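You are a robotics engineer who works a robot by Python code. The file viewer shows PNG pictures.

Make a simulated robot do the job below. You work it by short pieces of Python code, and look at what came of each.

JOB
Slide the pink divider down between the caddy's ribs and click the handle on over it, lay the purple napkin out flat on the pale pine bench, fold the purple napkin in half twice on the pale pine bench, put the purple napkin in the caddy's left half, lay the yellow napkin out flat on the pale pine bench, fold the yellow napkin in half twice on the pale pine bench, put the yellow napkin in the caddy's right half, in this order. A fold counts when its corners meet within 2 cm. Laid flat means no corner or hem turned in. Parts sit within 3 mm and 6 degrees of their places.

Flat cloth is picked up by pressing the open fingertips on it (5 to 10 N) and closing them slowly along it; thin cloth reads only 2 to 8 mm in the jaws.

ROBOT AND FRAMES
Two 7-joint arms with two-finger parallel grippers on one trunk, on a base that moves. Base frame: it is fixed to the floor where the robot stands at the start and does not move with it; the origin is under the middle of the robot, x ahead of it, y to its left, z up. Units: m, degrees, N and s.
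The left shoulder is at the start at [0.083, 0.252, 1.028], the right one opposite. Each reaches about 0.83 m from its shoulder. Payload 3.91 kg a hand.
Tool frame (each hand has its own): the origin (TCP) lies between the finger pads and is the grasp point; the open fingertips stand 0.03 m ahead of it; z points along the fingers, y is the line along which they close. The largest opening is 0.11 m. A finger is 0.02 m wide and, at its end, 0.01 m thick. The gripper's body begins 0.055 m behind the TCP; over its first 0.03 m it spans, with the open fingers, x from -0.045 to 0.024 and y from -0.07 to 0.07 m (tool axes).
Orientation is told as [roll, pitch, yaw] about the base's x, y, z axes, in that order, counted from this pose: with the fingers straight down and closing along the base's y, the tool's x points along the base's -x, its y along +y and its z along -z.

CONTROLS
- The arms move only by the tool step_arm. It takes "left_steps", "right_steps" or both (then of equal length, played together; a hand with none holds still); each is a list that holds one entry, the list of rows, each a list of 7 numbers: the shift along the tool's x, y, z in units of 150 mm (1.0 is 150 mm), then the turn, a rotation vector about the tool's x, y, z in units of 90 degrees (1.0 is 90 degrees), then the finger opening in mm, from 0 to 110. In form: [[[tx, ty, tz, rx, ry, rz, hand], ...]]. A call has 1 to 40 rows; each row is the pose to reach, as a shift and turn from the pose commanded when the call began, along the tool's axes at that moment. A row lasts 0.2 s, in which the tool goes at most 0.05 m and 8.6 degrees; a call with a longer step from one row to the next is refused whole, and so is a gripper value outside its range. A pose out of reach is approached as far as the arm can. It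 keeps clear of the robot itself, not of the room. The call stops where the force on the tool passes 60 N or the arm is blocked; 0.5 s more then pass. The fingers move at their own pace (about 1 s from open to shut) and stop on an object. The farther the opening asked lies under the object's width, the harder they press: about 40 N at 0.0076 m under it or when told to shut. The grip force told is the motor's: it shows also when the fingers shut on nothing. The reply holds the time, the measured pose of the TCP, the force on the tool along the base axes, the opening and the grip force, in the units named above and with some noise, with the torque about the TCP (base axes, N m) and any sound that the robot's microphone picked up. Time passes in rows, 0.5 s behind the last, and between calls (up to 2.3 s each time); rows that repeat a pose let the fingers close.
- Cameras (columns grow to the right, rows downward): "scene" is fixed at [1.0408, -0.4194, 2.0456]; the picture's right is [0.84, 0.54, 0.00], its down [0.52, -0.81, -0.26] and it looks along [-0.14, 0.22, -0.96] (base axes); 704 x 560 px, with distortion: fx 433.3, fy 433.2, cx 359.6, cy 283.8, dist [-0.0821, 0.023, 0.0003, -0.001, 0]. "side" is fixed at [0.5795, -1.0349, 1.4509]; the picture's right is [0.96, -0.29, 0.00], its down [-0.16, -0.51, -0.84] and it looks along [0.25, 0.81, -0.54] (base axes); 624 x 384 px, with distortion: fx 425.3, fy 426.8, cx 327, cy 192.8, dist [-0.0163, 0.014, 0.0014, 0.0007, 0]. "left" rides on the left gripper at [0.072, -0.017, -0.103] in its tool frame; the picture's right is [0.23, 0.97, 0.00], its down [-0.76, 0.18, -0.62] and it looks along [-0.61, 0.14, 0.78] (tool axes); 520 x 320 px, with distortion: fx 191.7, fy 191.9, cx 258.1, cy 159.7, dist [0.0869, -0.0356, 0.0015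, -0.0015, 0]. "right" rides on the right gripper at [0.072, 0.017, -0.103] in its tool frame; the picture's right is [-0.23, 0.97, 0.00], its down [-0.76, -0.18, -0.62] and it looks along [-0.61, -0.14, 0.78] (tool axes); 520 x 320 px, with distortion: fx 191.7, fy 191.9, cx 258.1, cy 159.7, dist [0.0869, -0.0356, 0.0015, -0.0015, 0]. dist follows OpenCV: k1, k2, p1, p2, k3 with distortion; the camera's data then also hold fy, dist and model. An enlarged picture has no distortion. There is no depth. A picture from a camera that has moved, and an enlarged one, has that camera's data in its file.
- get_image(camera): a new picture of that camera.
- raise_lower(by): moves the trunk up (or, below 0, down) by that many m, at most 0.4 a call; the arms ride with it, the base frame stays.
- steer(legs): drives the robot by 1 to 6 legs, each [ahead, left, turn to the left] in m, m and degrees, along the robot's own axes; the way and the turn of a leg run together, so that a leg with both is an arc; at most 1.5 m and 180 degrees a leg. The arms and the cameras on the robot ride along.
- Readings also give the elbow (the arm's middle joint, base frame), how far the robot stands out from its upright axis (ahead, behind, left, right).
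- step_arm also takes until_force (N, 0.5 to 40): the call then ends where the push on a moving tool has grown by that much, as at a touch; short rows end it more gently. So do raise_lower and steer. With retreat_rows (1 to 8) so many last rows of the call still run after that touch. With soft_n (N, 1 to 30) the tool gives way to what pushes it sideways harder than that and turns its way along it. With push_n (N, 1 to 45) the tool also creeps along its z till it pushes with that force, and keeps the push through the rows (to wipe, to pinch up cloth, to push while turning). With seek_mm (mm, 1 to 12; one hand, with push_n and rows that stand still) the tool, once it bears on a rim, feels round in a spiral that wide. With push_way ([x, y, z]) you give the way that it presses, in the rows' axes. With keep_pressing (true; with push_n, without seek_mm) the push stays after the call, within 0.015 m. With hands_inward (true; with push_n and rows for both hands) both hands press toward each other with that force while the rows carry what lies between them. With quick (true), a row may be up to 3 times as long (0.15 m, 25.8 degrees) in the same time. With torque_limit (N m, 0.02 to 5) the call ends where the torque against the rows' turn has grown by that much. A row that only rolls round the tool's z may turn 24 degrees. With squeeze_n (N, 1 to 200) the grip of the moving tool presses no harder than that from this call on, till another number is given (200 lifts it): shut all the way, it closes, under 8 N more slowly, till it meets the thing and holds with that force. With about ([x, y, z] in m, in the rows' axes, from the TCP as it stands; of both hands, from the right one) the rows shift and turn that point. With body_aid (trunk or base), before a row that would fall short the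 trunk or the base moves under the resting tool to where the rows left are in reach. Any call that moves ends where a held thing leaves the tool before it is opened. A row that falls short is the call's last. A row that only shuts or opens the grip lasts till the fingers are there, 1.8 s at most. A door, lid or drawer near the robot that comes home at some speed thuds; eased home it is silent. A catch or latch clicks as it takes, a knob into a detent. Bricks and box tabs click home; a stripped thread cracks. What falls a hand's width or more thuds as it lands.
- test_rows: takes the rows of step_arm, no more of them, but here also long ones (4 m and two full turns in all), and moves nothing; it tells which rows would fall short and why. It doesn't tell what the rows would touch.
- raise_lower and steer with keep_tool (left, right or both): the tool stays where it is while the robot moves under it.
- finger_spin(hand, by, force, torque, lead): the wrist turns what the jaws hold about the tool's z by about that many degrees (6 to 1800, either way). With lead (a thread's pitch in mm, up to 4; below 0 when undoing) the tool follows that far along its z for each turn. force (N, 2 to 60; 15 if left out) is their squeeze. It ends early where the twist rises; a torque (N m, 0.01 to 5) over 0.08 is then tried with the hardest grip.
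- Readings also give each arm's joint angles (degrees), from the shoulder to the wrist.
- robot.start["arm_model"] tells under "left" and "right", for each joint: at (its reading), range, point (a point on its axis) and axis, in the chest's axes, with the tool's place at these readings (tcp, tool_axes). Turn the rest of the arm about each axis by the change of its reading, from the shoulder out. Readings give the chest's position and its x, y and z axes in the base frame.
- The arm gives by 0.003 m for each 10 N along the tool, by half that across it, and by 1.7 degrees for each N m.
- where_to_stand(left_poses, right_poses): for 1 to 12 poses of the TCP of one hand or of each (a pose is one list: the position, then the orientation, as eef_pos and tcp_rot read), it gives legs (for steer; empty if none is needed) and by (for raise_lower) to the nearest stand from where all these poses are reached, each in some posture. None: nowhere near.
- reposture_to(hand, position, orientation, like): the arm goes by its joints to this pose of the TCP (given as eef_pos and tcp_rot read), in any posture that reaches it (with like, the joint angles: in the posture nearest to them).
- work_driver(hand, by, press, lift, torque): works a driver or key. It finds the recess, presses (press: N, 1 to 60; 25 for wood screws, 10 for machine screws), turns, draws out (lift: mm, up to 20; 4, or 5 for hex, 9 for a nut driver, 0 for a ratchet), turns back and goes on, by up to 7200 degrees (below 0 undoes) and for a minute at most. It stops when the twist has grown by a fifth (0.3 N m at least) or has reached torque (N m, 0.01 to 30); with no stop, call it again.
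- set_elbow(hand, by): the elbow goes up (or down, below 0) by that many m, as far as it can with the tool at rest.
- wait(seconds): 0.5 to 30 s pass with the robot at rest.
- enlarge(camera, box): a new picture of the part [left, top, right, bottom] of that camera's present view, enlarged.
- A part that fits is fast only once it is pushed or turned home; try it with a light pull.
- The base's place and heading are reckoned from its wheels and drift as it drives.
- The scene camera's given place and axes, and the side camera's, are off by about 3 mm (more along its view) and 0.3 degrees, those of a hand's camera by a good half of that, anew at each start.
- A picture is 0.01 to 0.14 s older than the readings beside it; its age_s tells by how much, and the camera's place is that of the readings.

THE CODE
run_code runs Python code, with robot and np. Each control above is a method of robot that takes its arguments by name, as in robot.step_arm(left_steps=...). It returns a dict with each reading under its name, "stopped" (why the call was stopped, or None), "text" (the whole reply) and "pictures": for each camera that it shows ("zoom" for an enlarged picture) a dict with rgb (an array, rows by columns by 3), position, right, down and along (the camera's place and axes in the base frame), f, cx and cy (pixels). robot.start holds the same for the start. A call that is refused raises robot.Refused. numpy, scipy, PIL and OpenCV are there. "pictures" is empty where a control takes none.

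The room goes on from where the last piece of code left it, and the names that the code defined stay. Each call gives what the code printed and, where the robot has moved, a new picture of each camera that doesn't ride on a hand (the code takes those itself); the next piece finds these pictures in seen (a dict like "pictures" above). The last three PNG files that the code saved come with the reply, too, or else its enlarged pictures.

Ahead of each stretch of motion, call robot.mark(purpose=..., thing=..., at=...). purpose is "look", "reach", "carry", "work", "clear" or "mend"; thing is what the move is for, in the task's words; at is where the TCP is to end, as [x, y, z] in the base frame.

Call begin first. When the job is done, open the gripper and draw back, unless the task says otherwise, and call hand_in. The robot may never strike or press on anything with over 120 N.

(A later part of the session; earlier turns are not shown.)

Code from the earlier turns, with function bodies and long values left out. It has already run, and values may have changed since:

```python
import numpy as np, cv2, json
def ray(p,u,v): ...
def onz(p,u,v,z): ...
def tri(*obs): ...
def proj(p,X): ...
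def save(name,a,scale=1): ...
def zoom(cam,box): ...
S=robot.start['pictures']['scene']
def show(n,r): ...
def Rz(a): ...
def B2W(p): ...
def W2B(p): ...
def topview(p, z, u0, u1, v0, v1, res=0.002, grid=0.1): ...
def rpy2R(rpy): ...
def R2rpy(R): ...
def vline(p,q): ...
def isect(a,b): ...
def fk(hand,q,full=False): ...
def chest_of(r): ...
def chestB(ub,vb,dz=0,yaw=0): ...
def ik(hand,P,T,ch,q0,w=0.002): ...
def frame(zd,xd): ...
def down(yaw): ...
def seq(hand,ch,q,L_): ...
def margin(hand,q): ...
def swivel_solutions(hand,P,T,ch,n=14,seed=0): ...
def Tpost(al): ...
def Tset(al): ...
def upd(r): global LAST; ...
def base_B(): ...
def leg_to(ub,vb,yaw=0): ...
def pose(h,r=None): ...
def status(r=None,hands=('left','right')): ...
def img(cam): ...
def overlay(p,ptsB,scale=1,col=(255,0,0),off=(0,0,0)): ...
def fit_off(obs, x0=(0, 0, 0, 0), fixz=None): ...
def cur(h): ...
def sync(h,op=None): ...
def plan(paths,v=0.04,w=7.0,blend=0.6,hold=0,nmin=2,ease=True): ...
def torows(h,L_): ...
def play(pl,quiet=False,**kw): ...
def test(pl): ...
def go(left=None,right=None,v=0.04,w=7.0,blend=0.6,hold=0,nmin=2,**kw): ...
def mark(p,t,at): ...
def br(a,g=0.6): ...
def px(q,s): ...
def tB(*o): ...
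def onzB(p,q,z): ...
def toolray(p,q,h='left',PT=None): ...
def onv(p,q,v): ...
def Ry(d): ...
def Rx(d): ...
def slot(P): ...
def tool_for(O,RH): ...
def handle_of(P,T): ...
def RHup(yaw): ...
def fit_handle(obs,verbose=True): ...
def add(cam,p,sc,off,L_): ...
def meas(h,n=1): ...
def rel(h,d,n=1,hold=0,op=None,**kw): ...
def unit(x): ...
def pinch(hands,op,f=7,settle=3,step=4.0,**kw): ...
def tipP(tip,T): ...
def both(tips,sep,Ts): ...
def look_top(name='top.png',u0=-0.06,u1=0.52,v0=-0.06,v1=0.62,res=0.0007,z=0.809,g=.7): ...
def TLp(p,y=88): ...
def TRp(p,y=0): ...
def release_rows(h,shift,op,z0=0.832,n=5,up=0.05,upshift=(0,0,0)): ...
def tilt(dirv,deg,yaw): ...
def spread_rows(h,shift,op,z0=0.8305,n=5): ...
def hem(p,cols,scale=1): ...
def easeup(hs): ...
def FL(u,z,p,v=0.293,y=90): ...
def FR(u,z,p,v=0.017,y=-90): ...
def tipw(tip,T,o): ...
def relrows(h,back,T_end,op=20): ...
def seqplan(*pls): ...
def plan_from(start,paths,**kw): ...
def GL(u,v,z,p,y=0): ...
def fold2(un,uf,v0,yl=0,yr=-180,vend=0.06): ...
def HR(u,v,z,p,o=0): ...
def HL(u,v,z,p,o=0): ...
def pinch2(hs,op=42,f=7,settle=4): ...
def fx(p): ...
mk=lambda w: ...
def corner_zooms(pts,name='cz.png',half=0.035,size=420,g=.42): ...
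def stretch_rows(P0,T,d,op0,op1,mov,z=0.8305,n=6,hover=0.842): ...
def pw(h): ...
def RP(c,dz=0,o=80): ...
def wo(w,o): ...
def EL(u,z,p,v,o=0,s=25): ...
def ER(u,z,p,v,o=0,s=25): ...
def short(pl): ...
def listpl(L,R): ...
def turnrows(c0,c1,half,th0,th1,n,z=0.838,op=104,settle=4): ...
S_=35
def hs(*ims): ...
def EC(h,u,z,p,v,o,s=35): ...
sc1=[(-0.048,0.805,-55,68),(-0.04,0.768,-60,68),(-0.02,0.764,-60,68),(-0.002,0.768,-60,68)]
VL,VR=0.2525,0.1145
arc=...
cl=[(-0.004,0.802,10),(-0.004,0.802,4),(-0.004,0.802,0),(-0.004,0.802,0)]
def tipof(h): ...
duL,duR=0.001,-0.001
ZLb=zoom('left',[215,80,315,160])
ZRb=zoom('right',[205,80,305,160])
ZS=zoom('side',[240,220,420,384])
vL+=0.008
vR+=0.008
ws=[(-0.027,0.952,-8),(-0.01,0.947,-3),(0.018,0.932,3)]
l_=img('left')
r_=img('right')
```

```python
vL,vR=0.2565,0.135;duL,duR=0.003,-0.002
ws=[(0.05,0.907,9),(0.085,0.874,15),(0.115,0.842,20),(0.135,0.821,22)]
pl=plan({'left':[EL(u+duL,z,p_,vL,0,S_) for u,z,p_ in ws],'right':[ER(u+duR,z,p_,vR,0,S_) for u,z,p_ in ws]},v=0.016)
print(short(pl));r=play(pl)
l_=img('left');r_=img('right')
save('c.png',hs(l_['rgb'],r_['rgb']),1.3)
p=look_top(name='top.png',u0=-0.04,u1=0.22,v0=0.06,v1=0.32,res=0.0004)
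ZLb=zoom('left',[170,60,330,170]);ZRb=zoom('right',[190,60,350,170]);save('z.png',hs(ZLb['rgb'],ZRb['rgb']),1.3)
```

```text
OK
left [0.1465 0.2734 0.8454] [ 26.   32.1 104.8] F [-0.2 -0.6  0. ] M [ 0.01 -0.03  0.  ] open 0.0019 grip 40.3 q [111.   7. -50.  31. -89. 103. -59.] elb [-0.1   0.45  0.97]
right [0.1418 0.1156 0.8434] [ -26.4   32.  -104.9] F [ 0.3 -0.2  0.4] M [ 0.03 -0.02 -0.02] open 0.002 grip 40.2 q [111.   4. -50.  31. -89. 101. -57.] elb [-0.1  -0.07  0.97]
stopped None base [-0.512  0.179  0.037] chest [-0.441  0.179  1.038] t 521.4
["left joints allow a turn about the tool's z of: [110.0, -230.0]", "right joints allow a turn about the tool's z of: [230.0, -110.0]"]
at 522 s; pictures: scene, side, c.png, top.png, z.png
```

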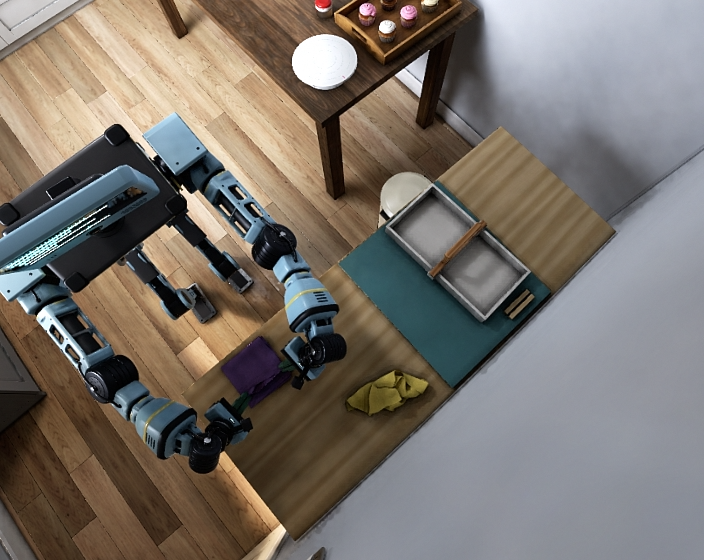

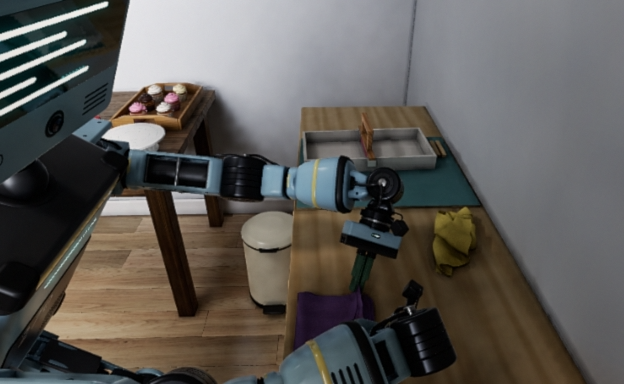

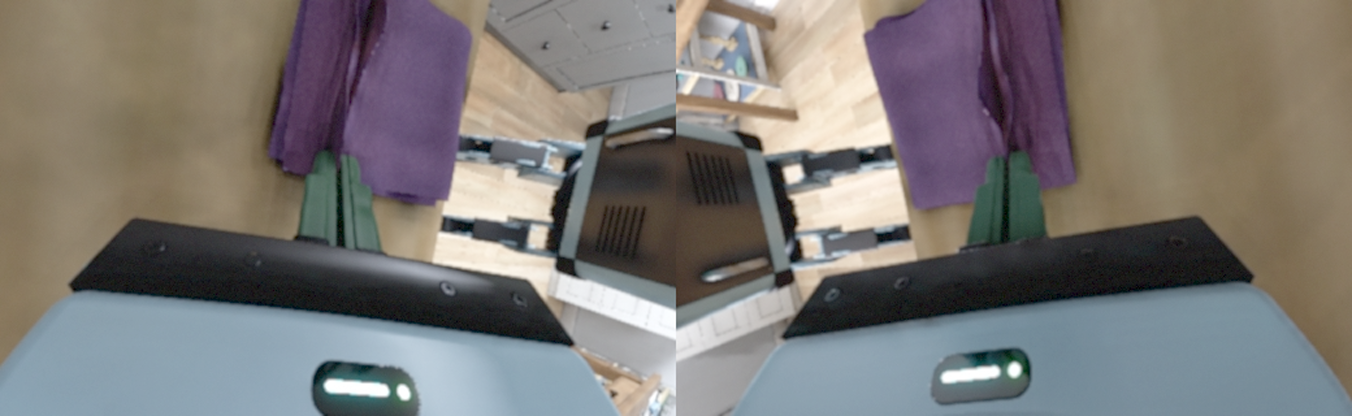

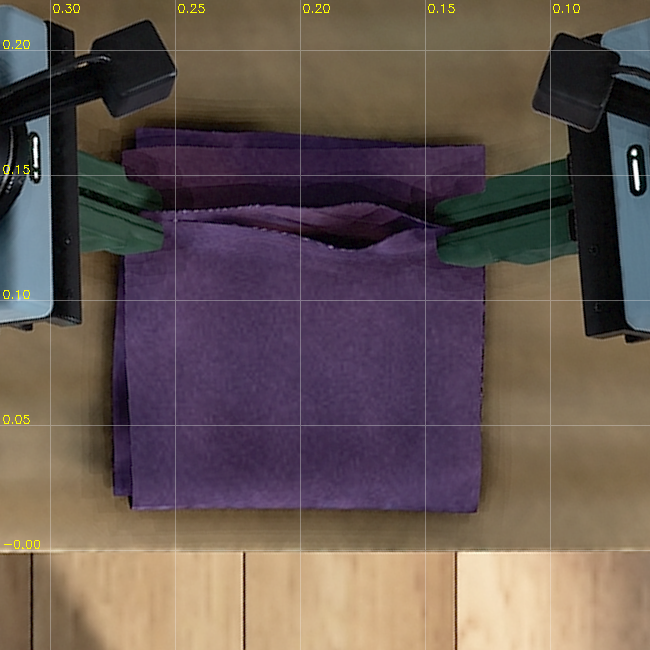

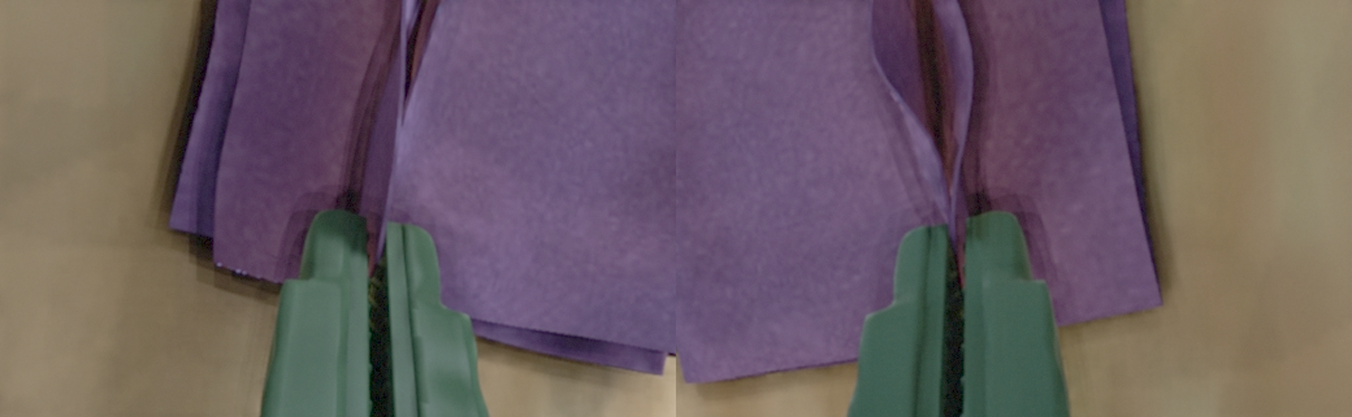

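```python
duL,duR=0.005,-0.002
rows=[(0.138,0.820,21,0),(0.141,0.819,20,0),(0.141,0.819,20,0)]
pl={'left':[EL(u+duL,z,p_,vL,o,S_) for u,z,p_,o in rows],'right':[ER(u+duR,z,p_,vR,o,S_) for u,z,p_,o in rows]}
rows2=[(0.145,0.821,19,8),(0.149,0.823,18,16),(0.153,0.824,17,24),(0.159,0.826,15,24),(0.165,0.830,13,24),(0.168,0.842,10,24),(0.165,0.862,6,24),(0.155,0.885,2,30)]
pl2={'left':[EL(u+duL,z,p_,vL+max(0,z-0.83)*0.5,o,S_) for u,z,p_,o in rows2],'right':[ER(u+duR,z,p_,vR-max(0,z-0.83)*0.5,o,S_) for u,z,p_,o in rows2]}
print(short(seqplan(pl,pl2)))
```

```text
OK
at 522 s; pictures: scene, side
```

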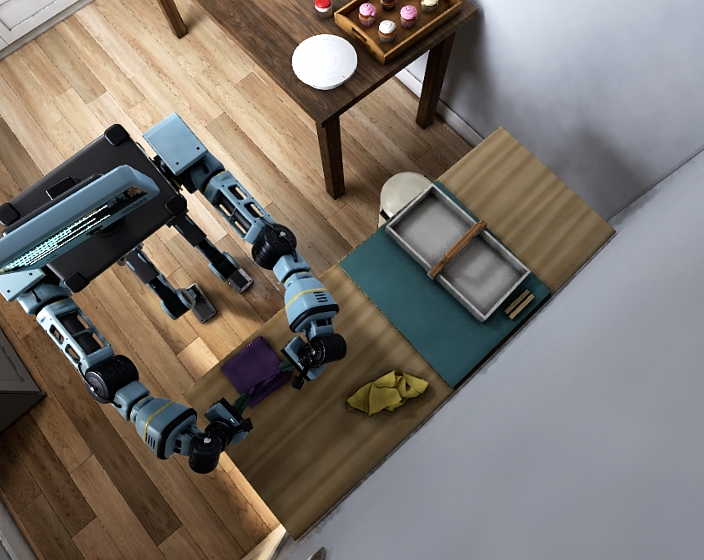

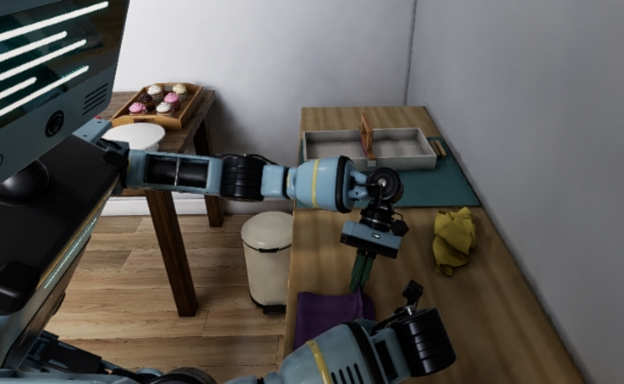

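```python
mid={'left':[EL(0.142+duL,0.820,20,vL,6,S_)],'right':[ER(0.142+duR,0.820,20,vR,6,S_)]}
r=play(pl,quiet=True)
mark('clear','purple napkin',pl2['left'][-1][0])
r=play(seqplan(mid,{h:pl2[h][1:3] for h in pl2}))
p=look_top(name='top.png',u0=-0.04,u1=0.22,v0=0.06,v1=0.32,res=0.0004)
ZLb=zoom('left',[170,60,330,170]);ZRb=zoom('right',[190,60,350,170]);save('z.png',hs(ZLb['rgb'],ZRb['rgb']),1.3)
```

```text
left [0.1649 0.2754 0.847 ] [ 20.6  33.2 101.8] F [0.7 0.1 0.6] M [ 0.02 -0.02 -0.02] open 0.024 grip 0.0 q [114.   5. -51.  26. -90. 100. -65.] elb [-0.09  0.44  0.98]
right [0.1585 0.1175 0.8482] [ -20.7   33.2 -101.7] F [-0.3  0.2  0.5] M [-0.   -0.02  0.01] open 0.024 grip 0.1 q [114.   2. -51.  26. -91.  98. -62.] elb [-0.09 -0.06  0.98]
stopped None base [-0.512  0.179  0.037] chest [-0.441  0.179  1.038] t 523.6
["left joints allow a turn about the tool's z of: [100.0, -230.0]", "right joints allow a turn about the tool's z of: [230.0, -110.0]"]
at 524 s; pictures: scene, side, top.png, z.png
```

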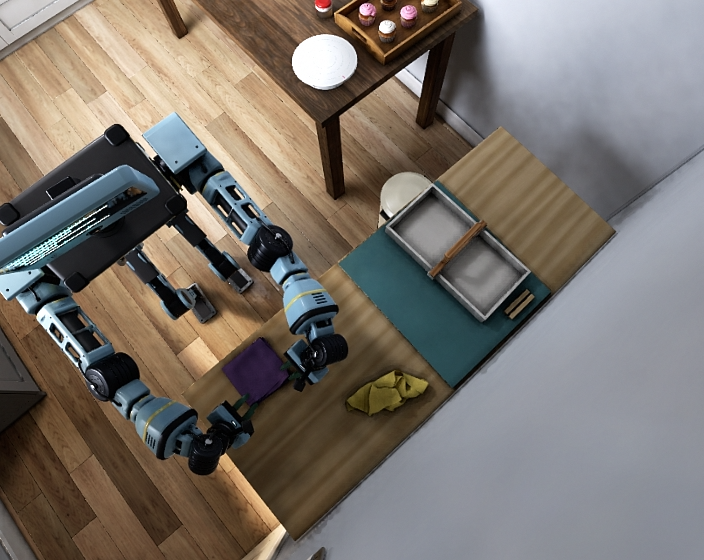

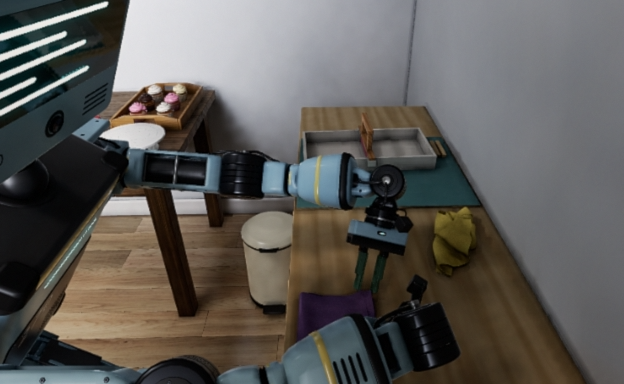

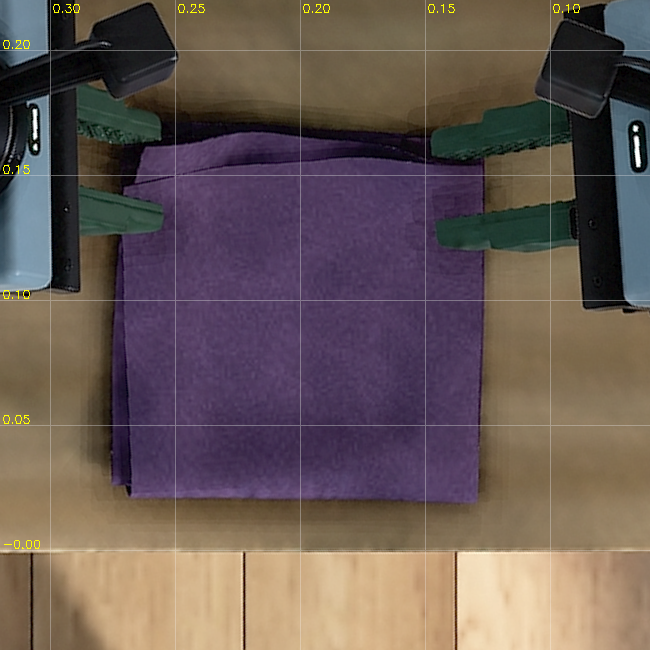

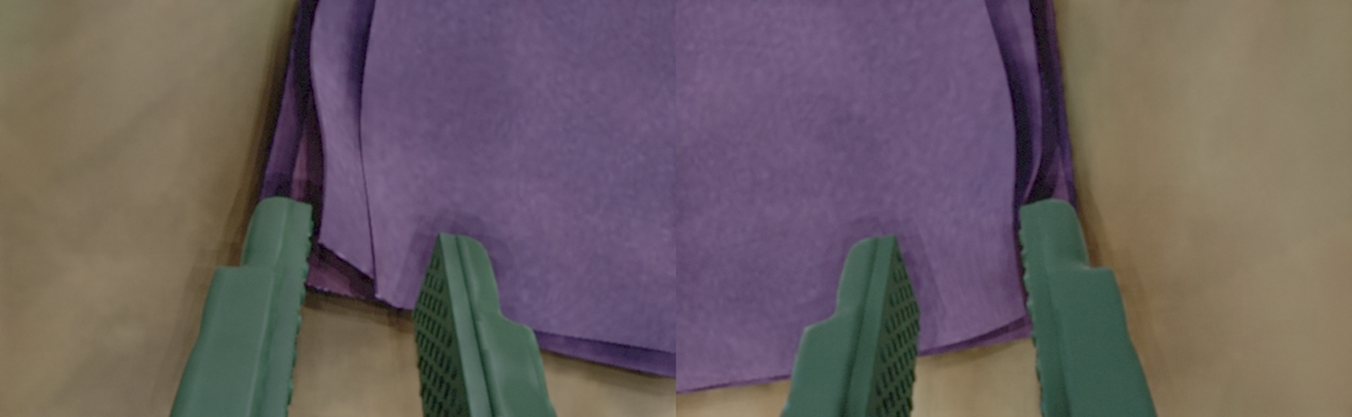

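```python
r=play({h:pl2[h][3:] for h in pl2})
p=look_top(name='top.png',u0=-0.04,u1=0.22,v0=0.06,v1=0.32,res=0.0004)
corner_zooms([(0.16,0.262),(0.16,0.135)],size=500)
l_=img('left');c=proj(l_,[B2W([0.16,0.258,0.81])])[0];ZLb=zoom('left',[c[0]-45,c[1]-35,c[0]+45,c[1]+25]);save('z.png',br(ZLb['rgb'],.5),2)
```

```text
left [0.1604 0.3002 0.9106] [ 2.4 35.  91.4] F [ 0.3  0.7 -0.1] M [-0.02 -0.03  0.  ] open 0.0301 grip 0.0 q [111.  19. -49.  56. -91.  95. -56.] elb [-0.11  0.52  0.97]
right [0.1535 0.0888 0.9066] [ -2.9  34.9 -91.6] F [ 0.2  0.7 -0.1] M [ 0.03 -0.03 -0.01] open 0.0301 grip 0.1 q [110.  16. -50.  58. -92.  93. -52.] elb [-0.11 -0.14  0.97]
stopped None base [-0.512  0.179  0.037] chest [-0.441  0.179  1.037] t 525.6
["left joints allow a turn about the tool's z of: [110.0, -220.0]", "right joints allow a turn about the tool's z of: [220.0, -120.0]"]
at 526 s; pictures: scene, side, top.png, cz.png, z.png
```

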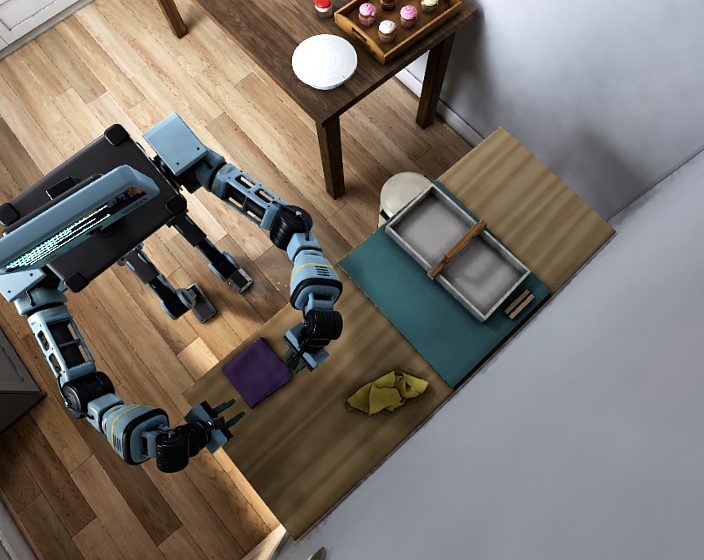

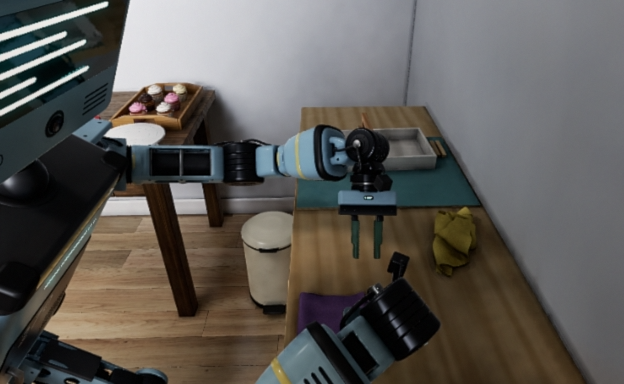

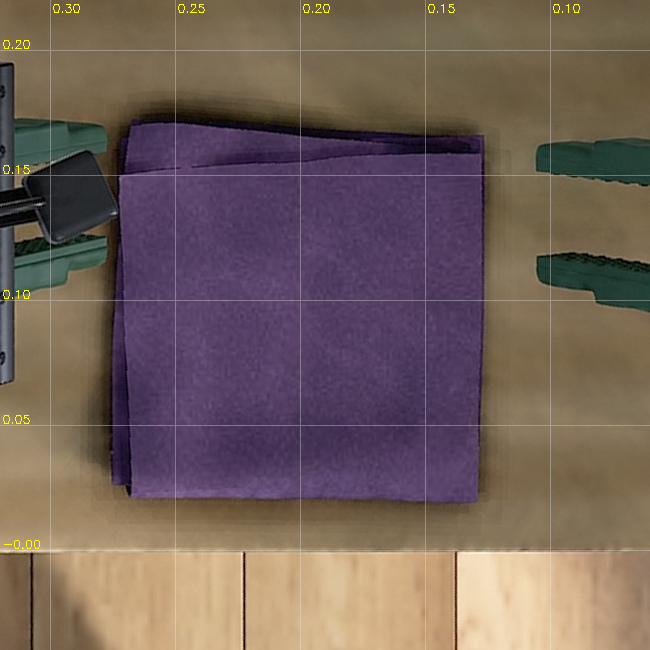

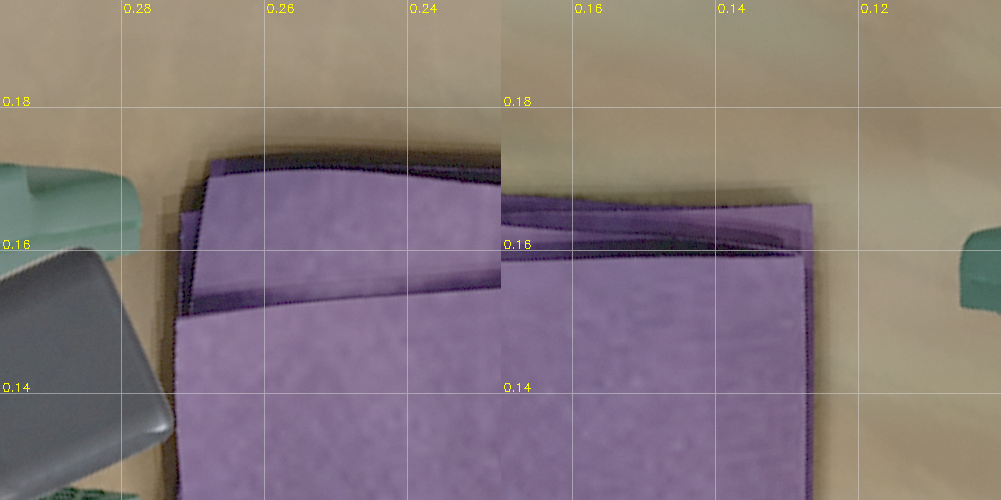

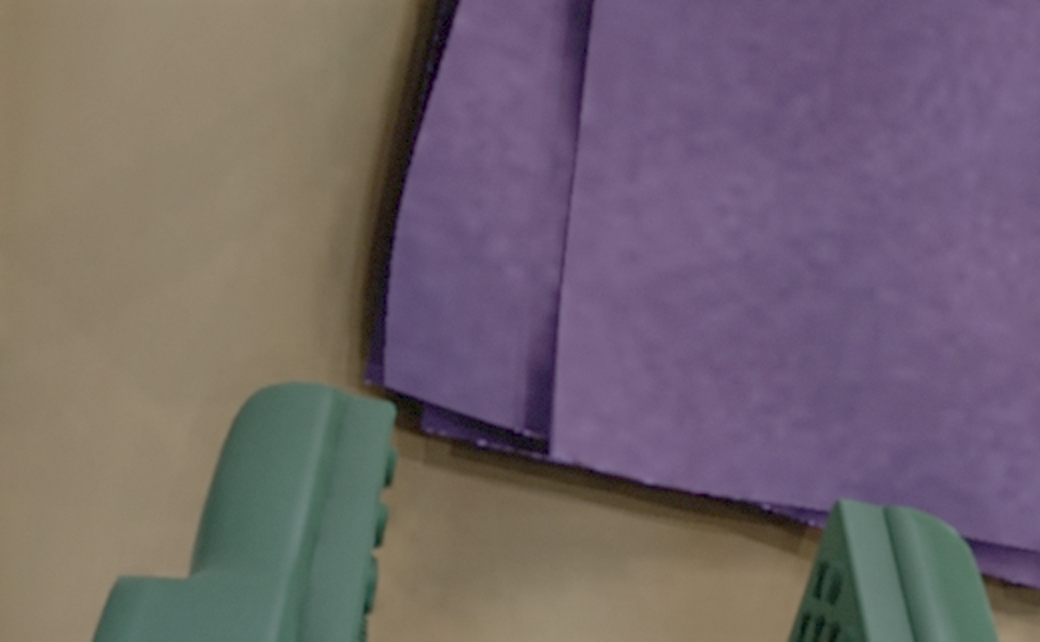

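```python
TN=tilt([-1,0,0],4,90)
mark('work','purple napkin corners',tipP([0.17,0.251,0.805],TN))
Pr,Tr,_=cur('right')
pl=plan({'left':[tipw([0.162,0.256,0.855],tilt([-0.3,-1,0],10,90),24),tipw([0.162,0.251,0.825],TN,24)],'right':[ER(0.12,0.89,0,0.085,20,33),ER(0.09,0.885,-2,0.075,0,30)]},v=0.02)
print(short(pl));r=play(pl)
l_=img('left');save('lt.png',br(topview(l_,0.809,0.12,0.20,0.19,0.29,0.00015,0.01),.55))
ZLb=zoom('left',[190,60,330,150]);save('z.png',br(ZLb['rgb'],.5),2)
print(tipof('left'),pose('left')[0]+0.03*pose('left')[1][:,2])
```

```text
OK
left [0.1639 0.2514 0.855 ] [ 4.3  0.1 90.2] F [-0.2  0.1 -0.3] M [0.   0.02 0.  ] open 0.0239 grip 0.1 q [ 120.   -1.  -69.   34. -107.  102.  -56.] elb [-0.09  0.4   1.01]
right [0.0902 0.0604 0.9095] [  1.9  29.8 -89.1] F [-0.  -1.   0.2] M [0.   0.02 0.  ] open 0.0 grip 29.9 q [104.  27. -48.  84. -94.  95. -40.] elb [-0.13 -0.21  0.94]
stopped None base [-0.512  0.179  0.037] chest [-0.442  0.179  1.036] t 527.6
["left joints allow a turn about the tool's z of: [110.0, -230.0]", "right joints allow a turn about the tool's z of: [210.0, -130.0]"]
[0.162 0.251 0.825] [0.1616 0.2514 0.8251]
at 528 s; pictures: scene, side, lt.png, z.png
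```

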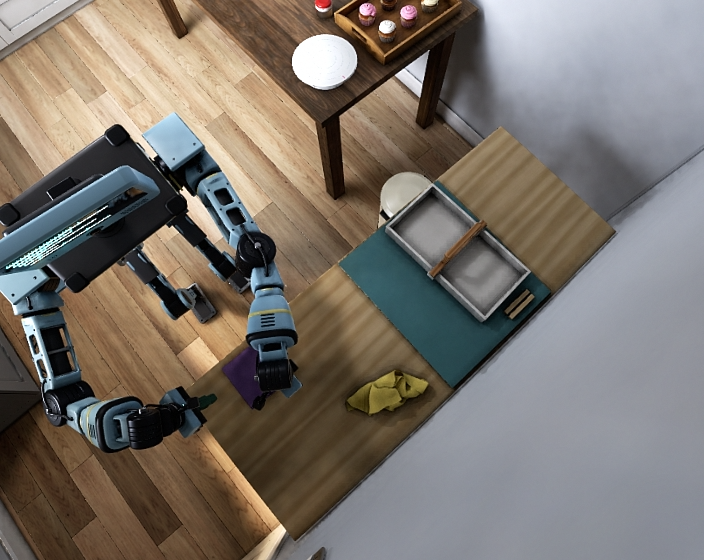

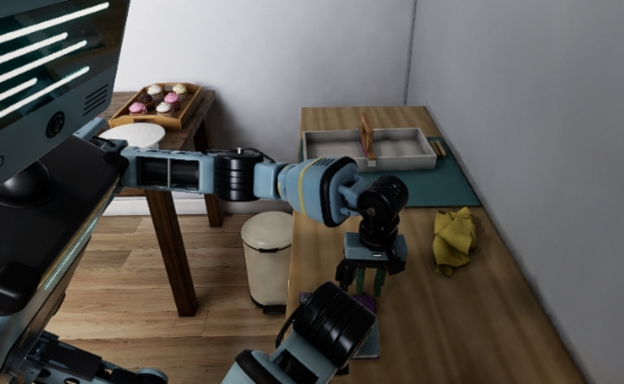

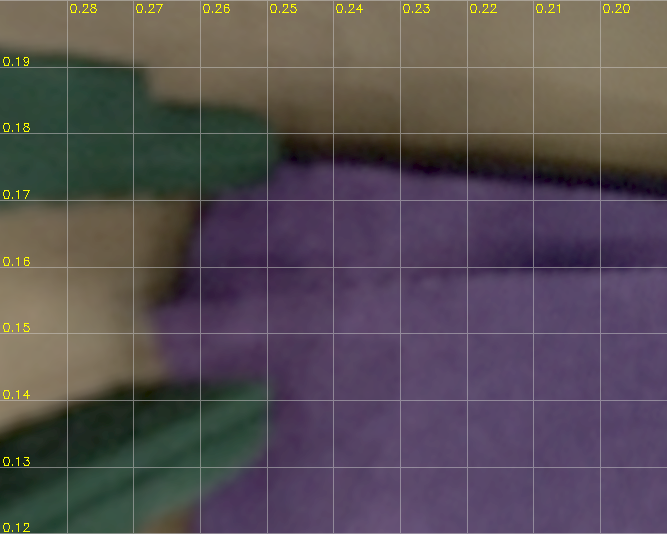

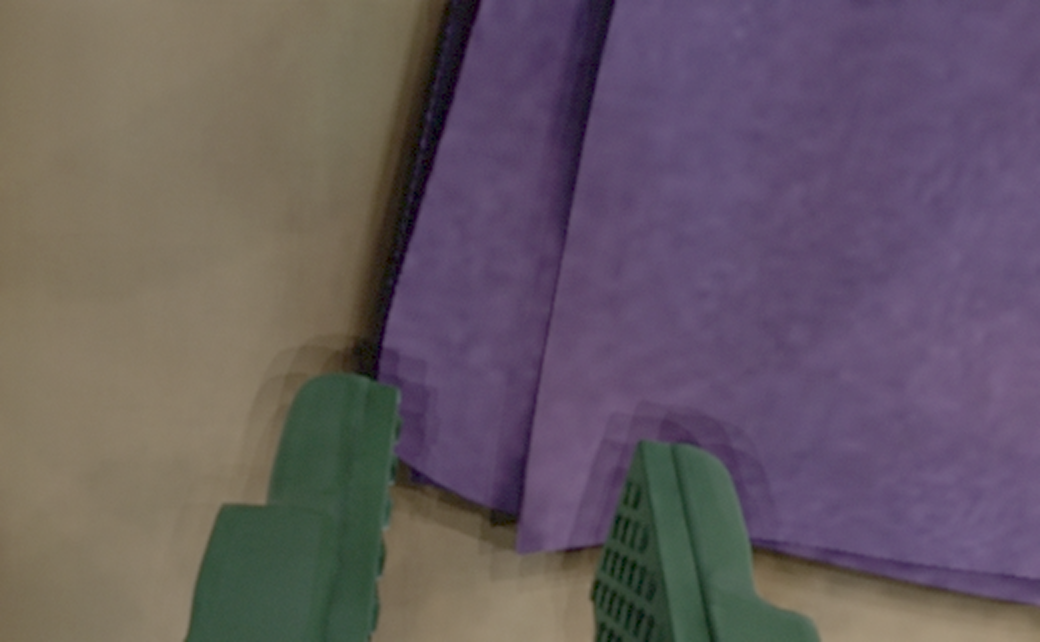

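```python
go(left=[tipw([0.1665,0.251,0.818],TN,24),tipw([0.1665,0.251,0.8115],TN,24)],v=0.008)
P0=cur('left')[0]
rows=[(P0,TN,24)]*5+[(P0+[(24-o)/2000,0,0],TN,o) for o in (20,16,12,8)]+[(P0+[0.008,0,0],TN,8)]
r=play({'left':rows},push_n=3.5,push_way=pw('left'))
ZLb=zoom('left',[190,60,330,150]);save('z.png',br(ZLb['rgb'],.5),2)
l_=img('left');save('l.png',br(l_['rgb'],.55),2)
```

```text
left [0.1692 0.2525 0.842 ] [ 4.3  0.2 90.2] F [ 0.   1.  -0.4] M [ 0.01 -0.01  0.04] open 0.0239 grip 0.1 q [ 120.   -3.  -70.   30. -108.  100.  -58.] elb [-0.1   0.38  1.01]
stopped None base [-0.512  0.179  0.037] chest [-0.442  0.179  1.036] t 528.7
["left joints allow a turn about the tool's z of: [110.0, -230.0]"]
left [0.1775 0.2517 0.8337] [ 4.2  0.1 90.2] F [-1.3  0.9  2.3] M [-0.01  0.02 -0.02] open 0.0064 grip 0.6 q [ 121.   -8.  -70.   18. -108.   97.  -64.] elb [-0.1   0.36  1.02]
stopped None base [-0.512  0.179  0.037] chest [-0.442  0.179  1.036] t 531.0
["left joints allow a turn about the tool's z of: [110.0, -230.0]"]
at 531 s; pictures: scene, side, z.png, l.png
```

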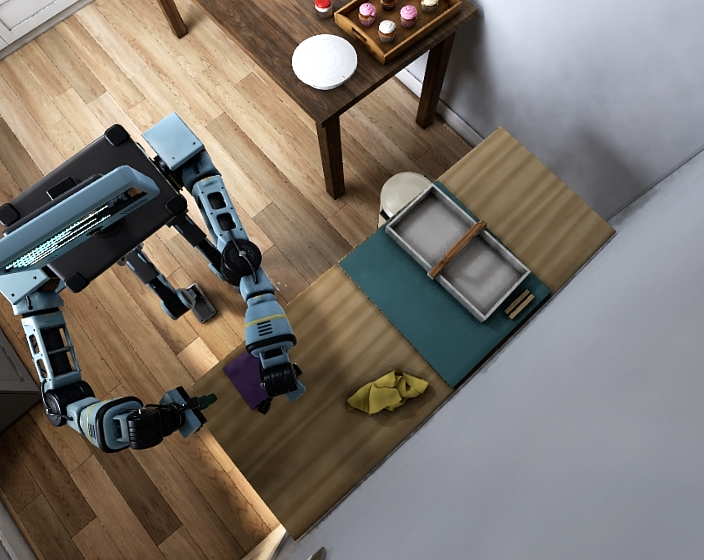

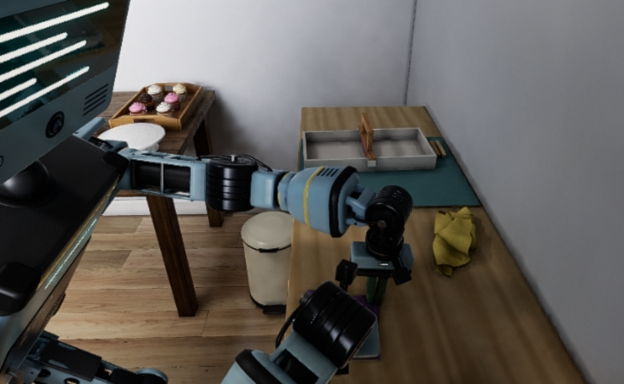

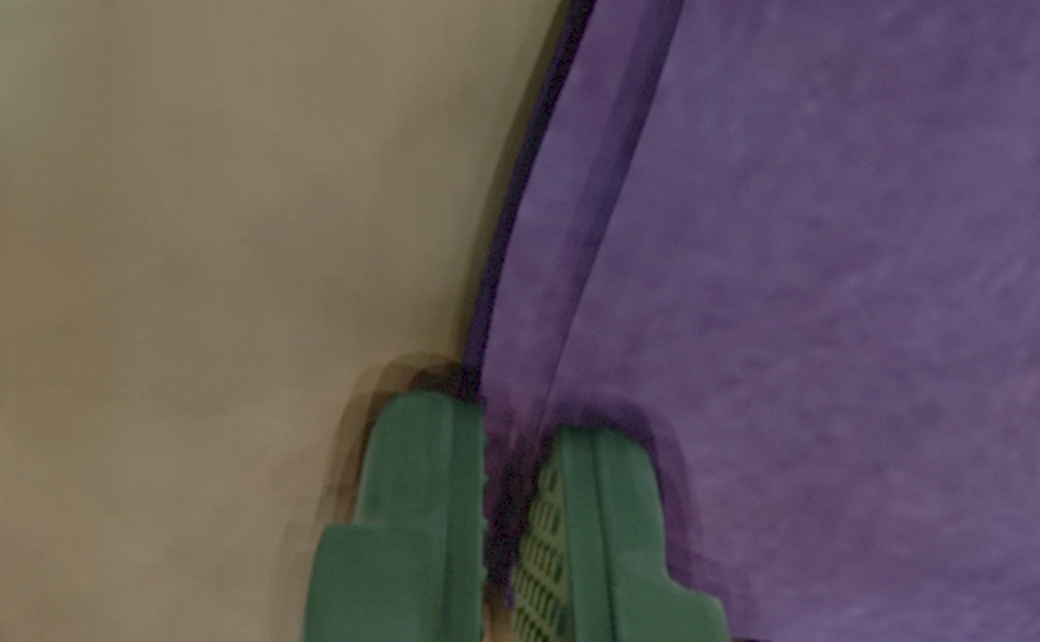

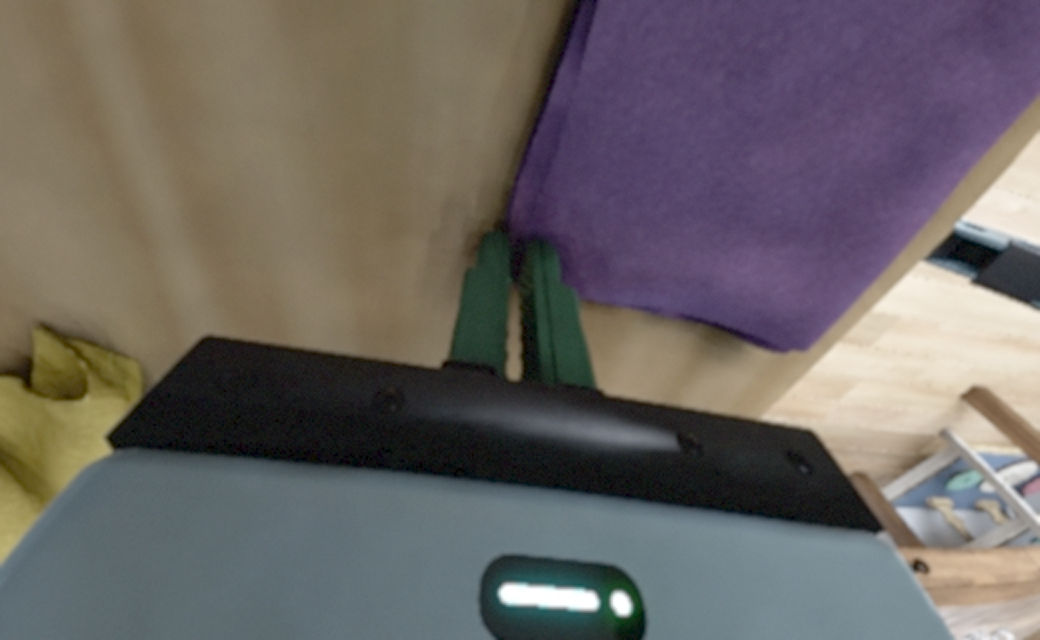

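```python
P0=cur('left')[0]
mark('reach','purple napkin',EL(0.062,0.85,-12,0.262,0,25)[0])
up={'left':[(P0+[0,0,0.006],TN,8),(P0+[-0.002,0,0.018],TN,8)],'right':[cur('right')]*2}
p2=plan_from(up,{'left':[tipw([0.15,0.265,0.85],Rx(-8)@down(90),8),EL(0.062,0.855,-12,0.262,8,25)],'right':[ER(0.08,0.875,-6,0.095,8,28),ER(0.062,0.855,-12,0.125,8,25)]},v=0.03)
pl=seqplan(up,p2);print(short(pl));r=play(pl)
p=look_top(name='top.png',u0=-0.04,u1=0.22,v0=0.06,v1=0.32,res=0.0004)
corner_zooms([(0.16,0.262),(0.16,0.135)],size=500)
l_=img('left');r_=img('right')
save('lt.png',np.hstack([br(topview(p_,0.812,-0.02,0.2,0.09,0.29,0.0004,0.02),.55) for p_ in (l_,r_)]))
```

```text
OK
left [0.0589 0.2733 0.8793] [-13.   24.1  84.3] F [ 0.4  0.4 -0.2] M [-0.05  0.02  0.01] open 0.0088 grip 0.0 q [ 102.   32.  -56.  101. -103.   87.  -32.] elb [-0.14  0.59  0.93]
right [0.0581 0.1108 0.8797] [ 13.1  24.4 -84.6] F [-0.1 -0.3  0.9] M [-0.   -0.02  0.  ] open 0.0079 grip 0.0 q [ 101.   26.  -54.   99. -106.   89.  -31.] elb [-0.13 -0.2   0.92]
stopped None base [-0.512  0.179  0.037] chest [-0.442  0.179  1.036] t 533.4
["left joints allow a turn about the tool's z of: [140.0, -210.0]", "right joints allow a turn about the tool's z of: [210.0, -140.0]"]
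at 533 s; pictures: scene, side, top.png, cz.png, lt.png
```

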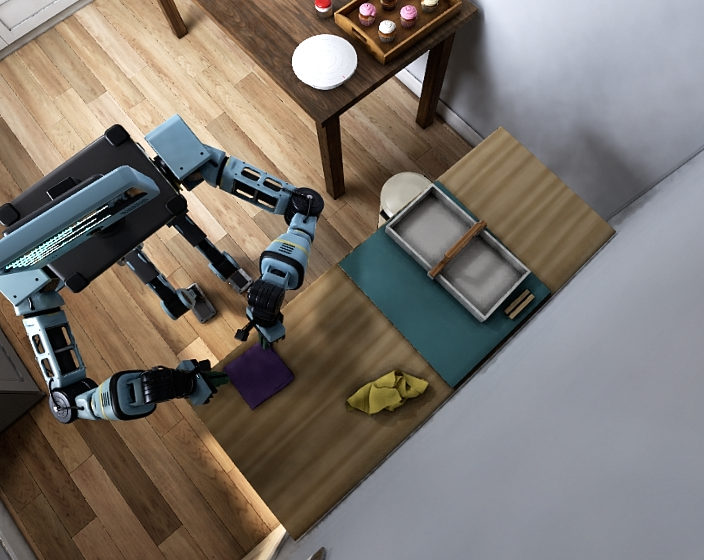

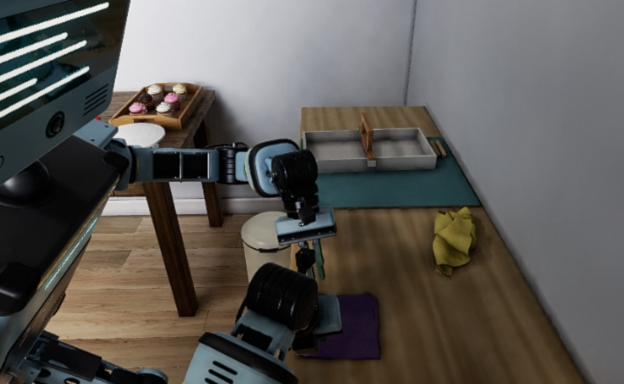

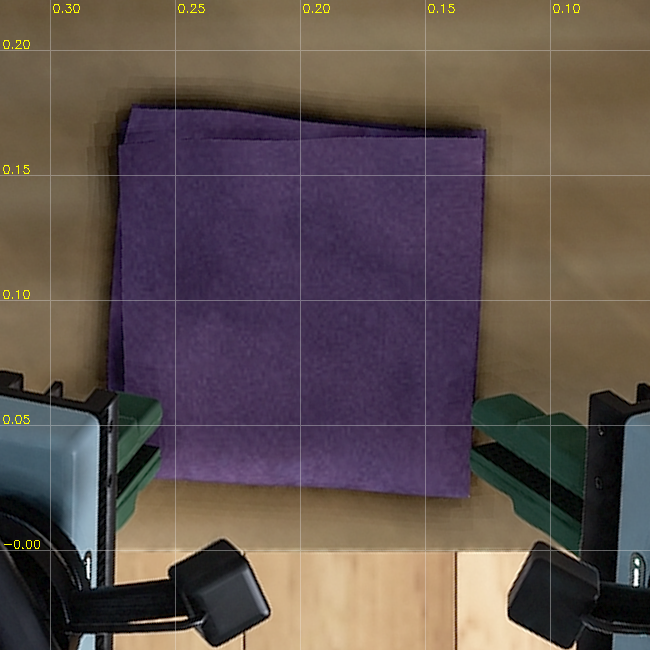

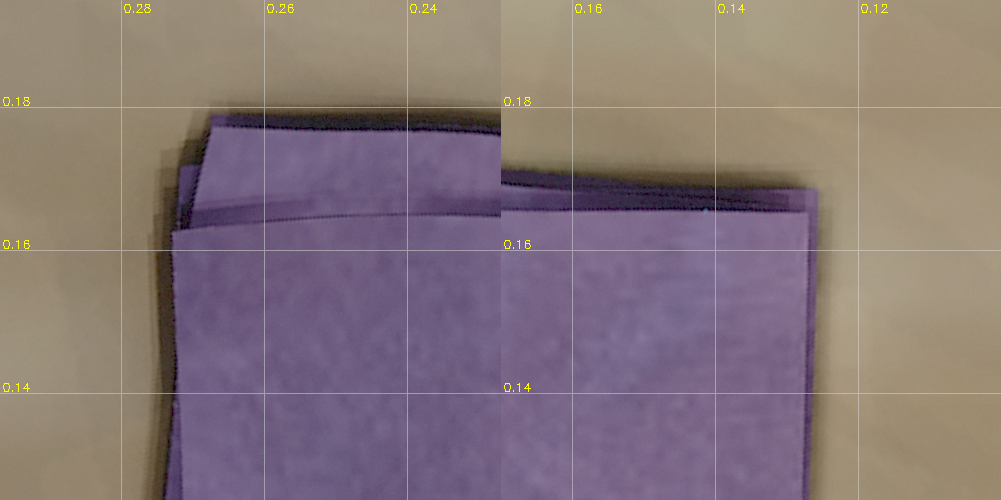

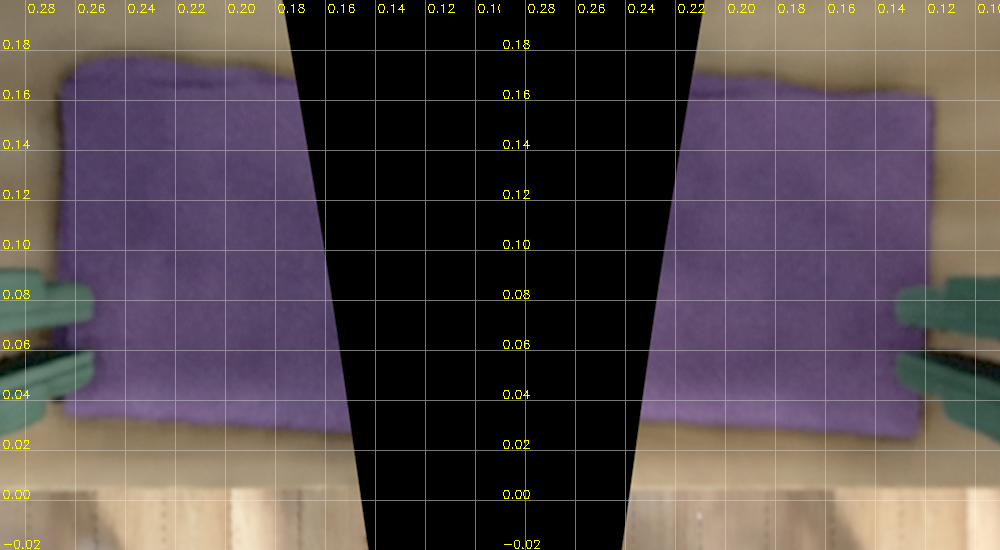

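```python
cS=proj(S,[B2W([0.17,0.268,0.812])])[0];Zs=zoom('scene',[cS[0]-10,cS[1]-8,cS[0]+10,cS[1]+8])
sd=img('side');cD=proj(sd,[B2W([0.17,0.268,0.812])])[0];Zd=zoom('side',[cD[0]-14,cD[1]-10,cD[0]+14,cD[1]+10])
c=proj(l_,[B2W([0.172,0.26,0.808])])[0];Zl=zoom('left',[c[0]-22,c[1]-16,c[0]+22,c[1]+14])
save('a.png',br(Zs['rgb'],.42),1);save('b.png',br(Zd['rgb'],.42),1);save('c.png',br(Zl['rgb'],.5),1)
```

```text
at 533 s; pictures: a.png, b.png, c.png
```

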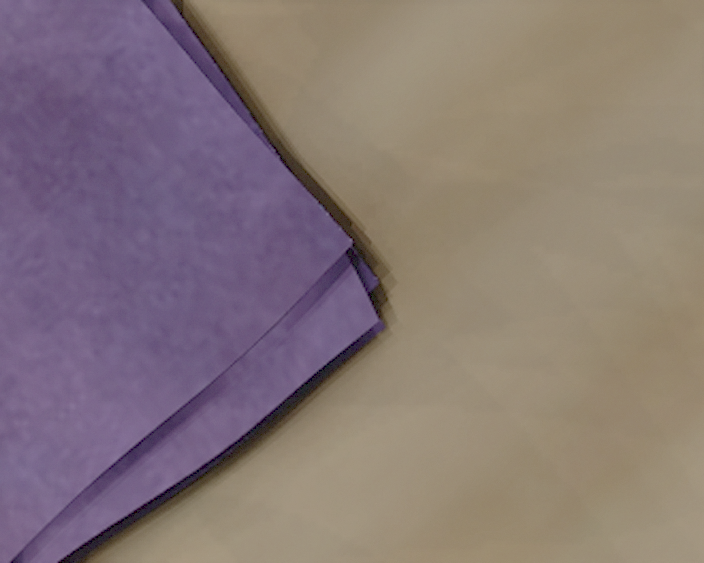

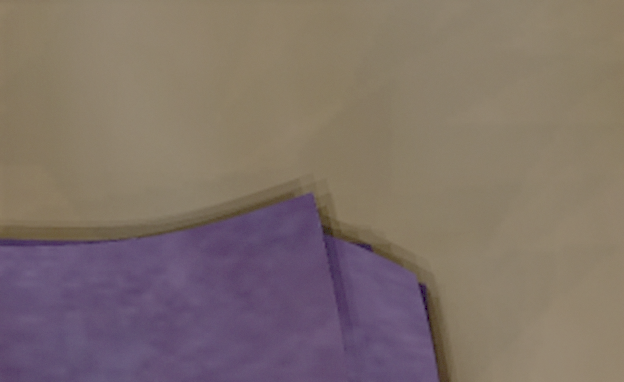

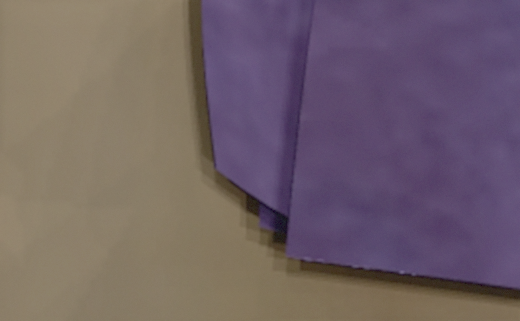

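```python
pts={'B':((352,242),(313,193)),'D':((379,283),(371,245)),'C':((378,321),(417,278)),'A':((384,327),(425,284))}
X={k:tB((Zs,*a),(Zd,*b))[0] for k,(a,b) in pts.items()};print(X)
for a in X:
    print(a,[round(1000*np.linalg.norm(X[a]-X[b]),1) for b in X])
```

```text
{'B': array([0.1658, 0.2721, 0.8103]), 'D': array([0.174 , 0.2704, 0.8019]), 'C': array([0.1796, 0.2655, 0.8007]), 'A': array([0.1809, 0.2656, 0.7994])}
B [np.float64(0.0), np.float64(11.9), np.float64(18.0), np.float64(19.7)]
D [np.float64(11.9), np.float64(0.0), np.float64(7.5), np.float64(8.7)]
C [np.float64(18.0), np.float64(7.5), np.float64(0.0), np.float64(1.9)]
A [np.float64(19.7), np.float64(8.7), np.float64(1.9), np.float64(0.0)]
at 533 s; pictures: none, as the robot has not moved
```

```python
def sh(L,du): return [(P-np.array([du,0,0]),T,o) for P,T,o in L]
TN=tilt([-1,0,0],4,90)
for du in (0.012,0.02):
    L=[tipw([0.15,0.26,0.85],Rx(-8)@down(90),18),tipw([0.175,0.256,0.82],TN,18),tipw([0.184,0.256,0.803],TN,3),EL(0.062,0.855,-12,0.262,8,25),EL(0.062,0.812,-12,0.25,8,25),EL(0.012,0.812,-12,0.25,8,25),EL(0.0,0.85,-30,0.255,8,30)]+[EC('left',u,z,p_,0.26,o) for u,z,p_,o in sc1]+[EC('left',u,z,-60,0.26,o) for u,z,o in arc]+[EC('left',-0.004,0.802,-60,0.26,0),EL(-0.014,0.83,-52,0.25,0,35),EL(-0.018,0.865,-40,0.25,0,35)]
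    R=[cur('right')]*3+[ER(0.062,0.855,-12,0.125,8,25),ER(0.062,0.812,-12,0.135,8,25),ER(0.012,0.812,-12,0.135,8,25),ER(0.0,0.85,-30,0.13,8,30)]+[EC('right',u,z,p_,0.125,o) for u,z,p_,o in sc1]+[EC('right',u,z,-60,0.125,o) for u,z,o in arc]+[EC('right',-0.004,0.802,-60,0.125,0),ER(-0.014,0.83,-52,0.133,0,35),ER(-0.018,0.865,-40,0.133,0,35)]
    print(du,short({'left':sh(L,du),'right':sh(R,du)}))
```

```text
0.012 OK
0.02 left hand: row 8 (row 8: joint 4 at its end ; short by 0.01 m and 5.0 degrees
at 533 s; pictures: scene, side
```

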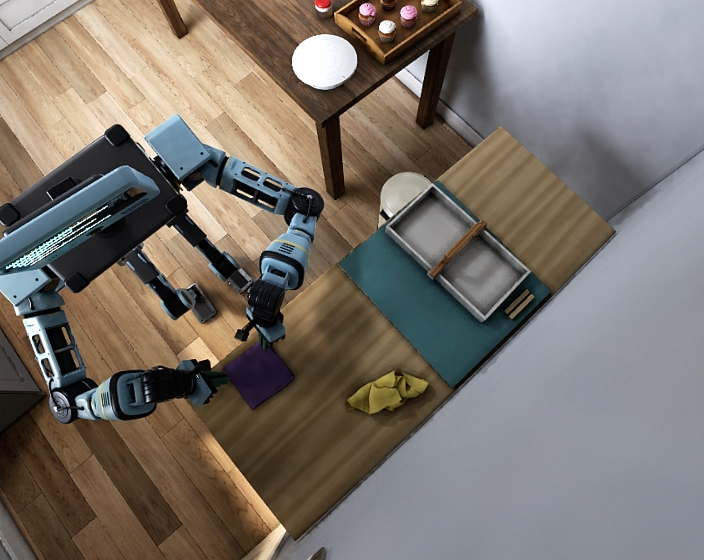

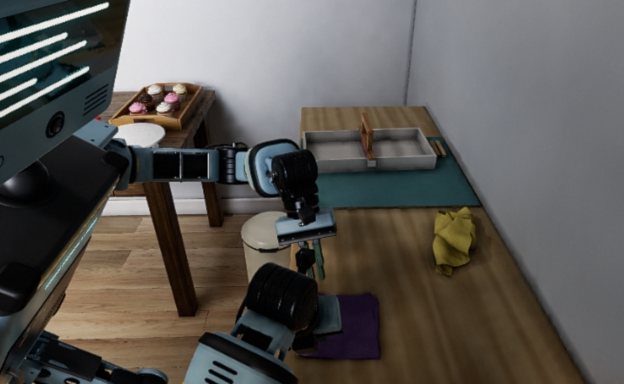

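```python
mark('work','purple napkin corners',tipP([0.18,0.256,0.804],TN))
b=base_B();r=upd(robot.steer(legs=[leg_to(b[0]+0.012,0.187,0)]));sync('left');sync('right')
go(left=[tipw([0.14,0.262,0.848],Ry(-2)@Rx(-10)@down(90),19),tipw([0.173,0.256,0.835],TN,19),tipw([0.174,0.256,0.822],TN,19)],v=[0.03,0.02,0.01])
l_=img('left');save('lt.png',br(topview(l_,0.807,0.14,0.21,0.19,0.29,0.00015,0.01),.55))
ZLb=zoom('left',[200,70,320,150]);save('z.png',br(ZLb['rgb'],.5),2)
```

```text
left [0.1766 0.2564 0.8528] [ 4.1 -0.1 89.8] F [0.2 0.7 0. ] M [ 0.02 -0.01  0.01] open 0.0187 grip 0.1 q [ 120.   -1.  -71.   35. -106.  101.  -55.] elb [-0.08  0.4   1.01]
stopped None base [-0.495  0.19  -0.163] chest [-0.428  0.188  1.036] t 536.4
["left joints allow a turn about the tool's z of: [110.0, -230.0]"]
at 536 s; pictures: scene, side, lt.png, z.png
```

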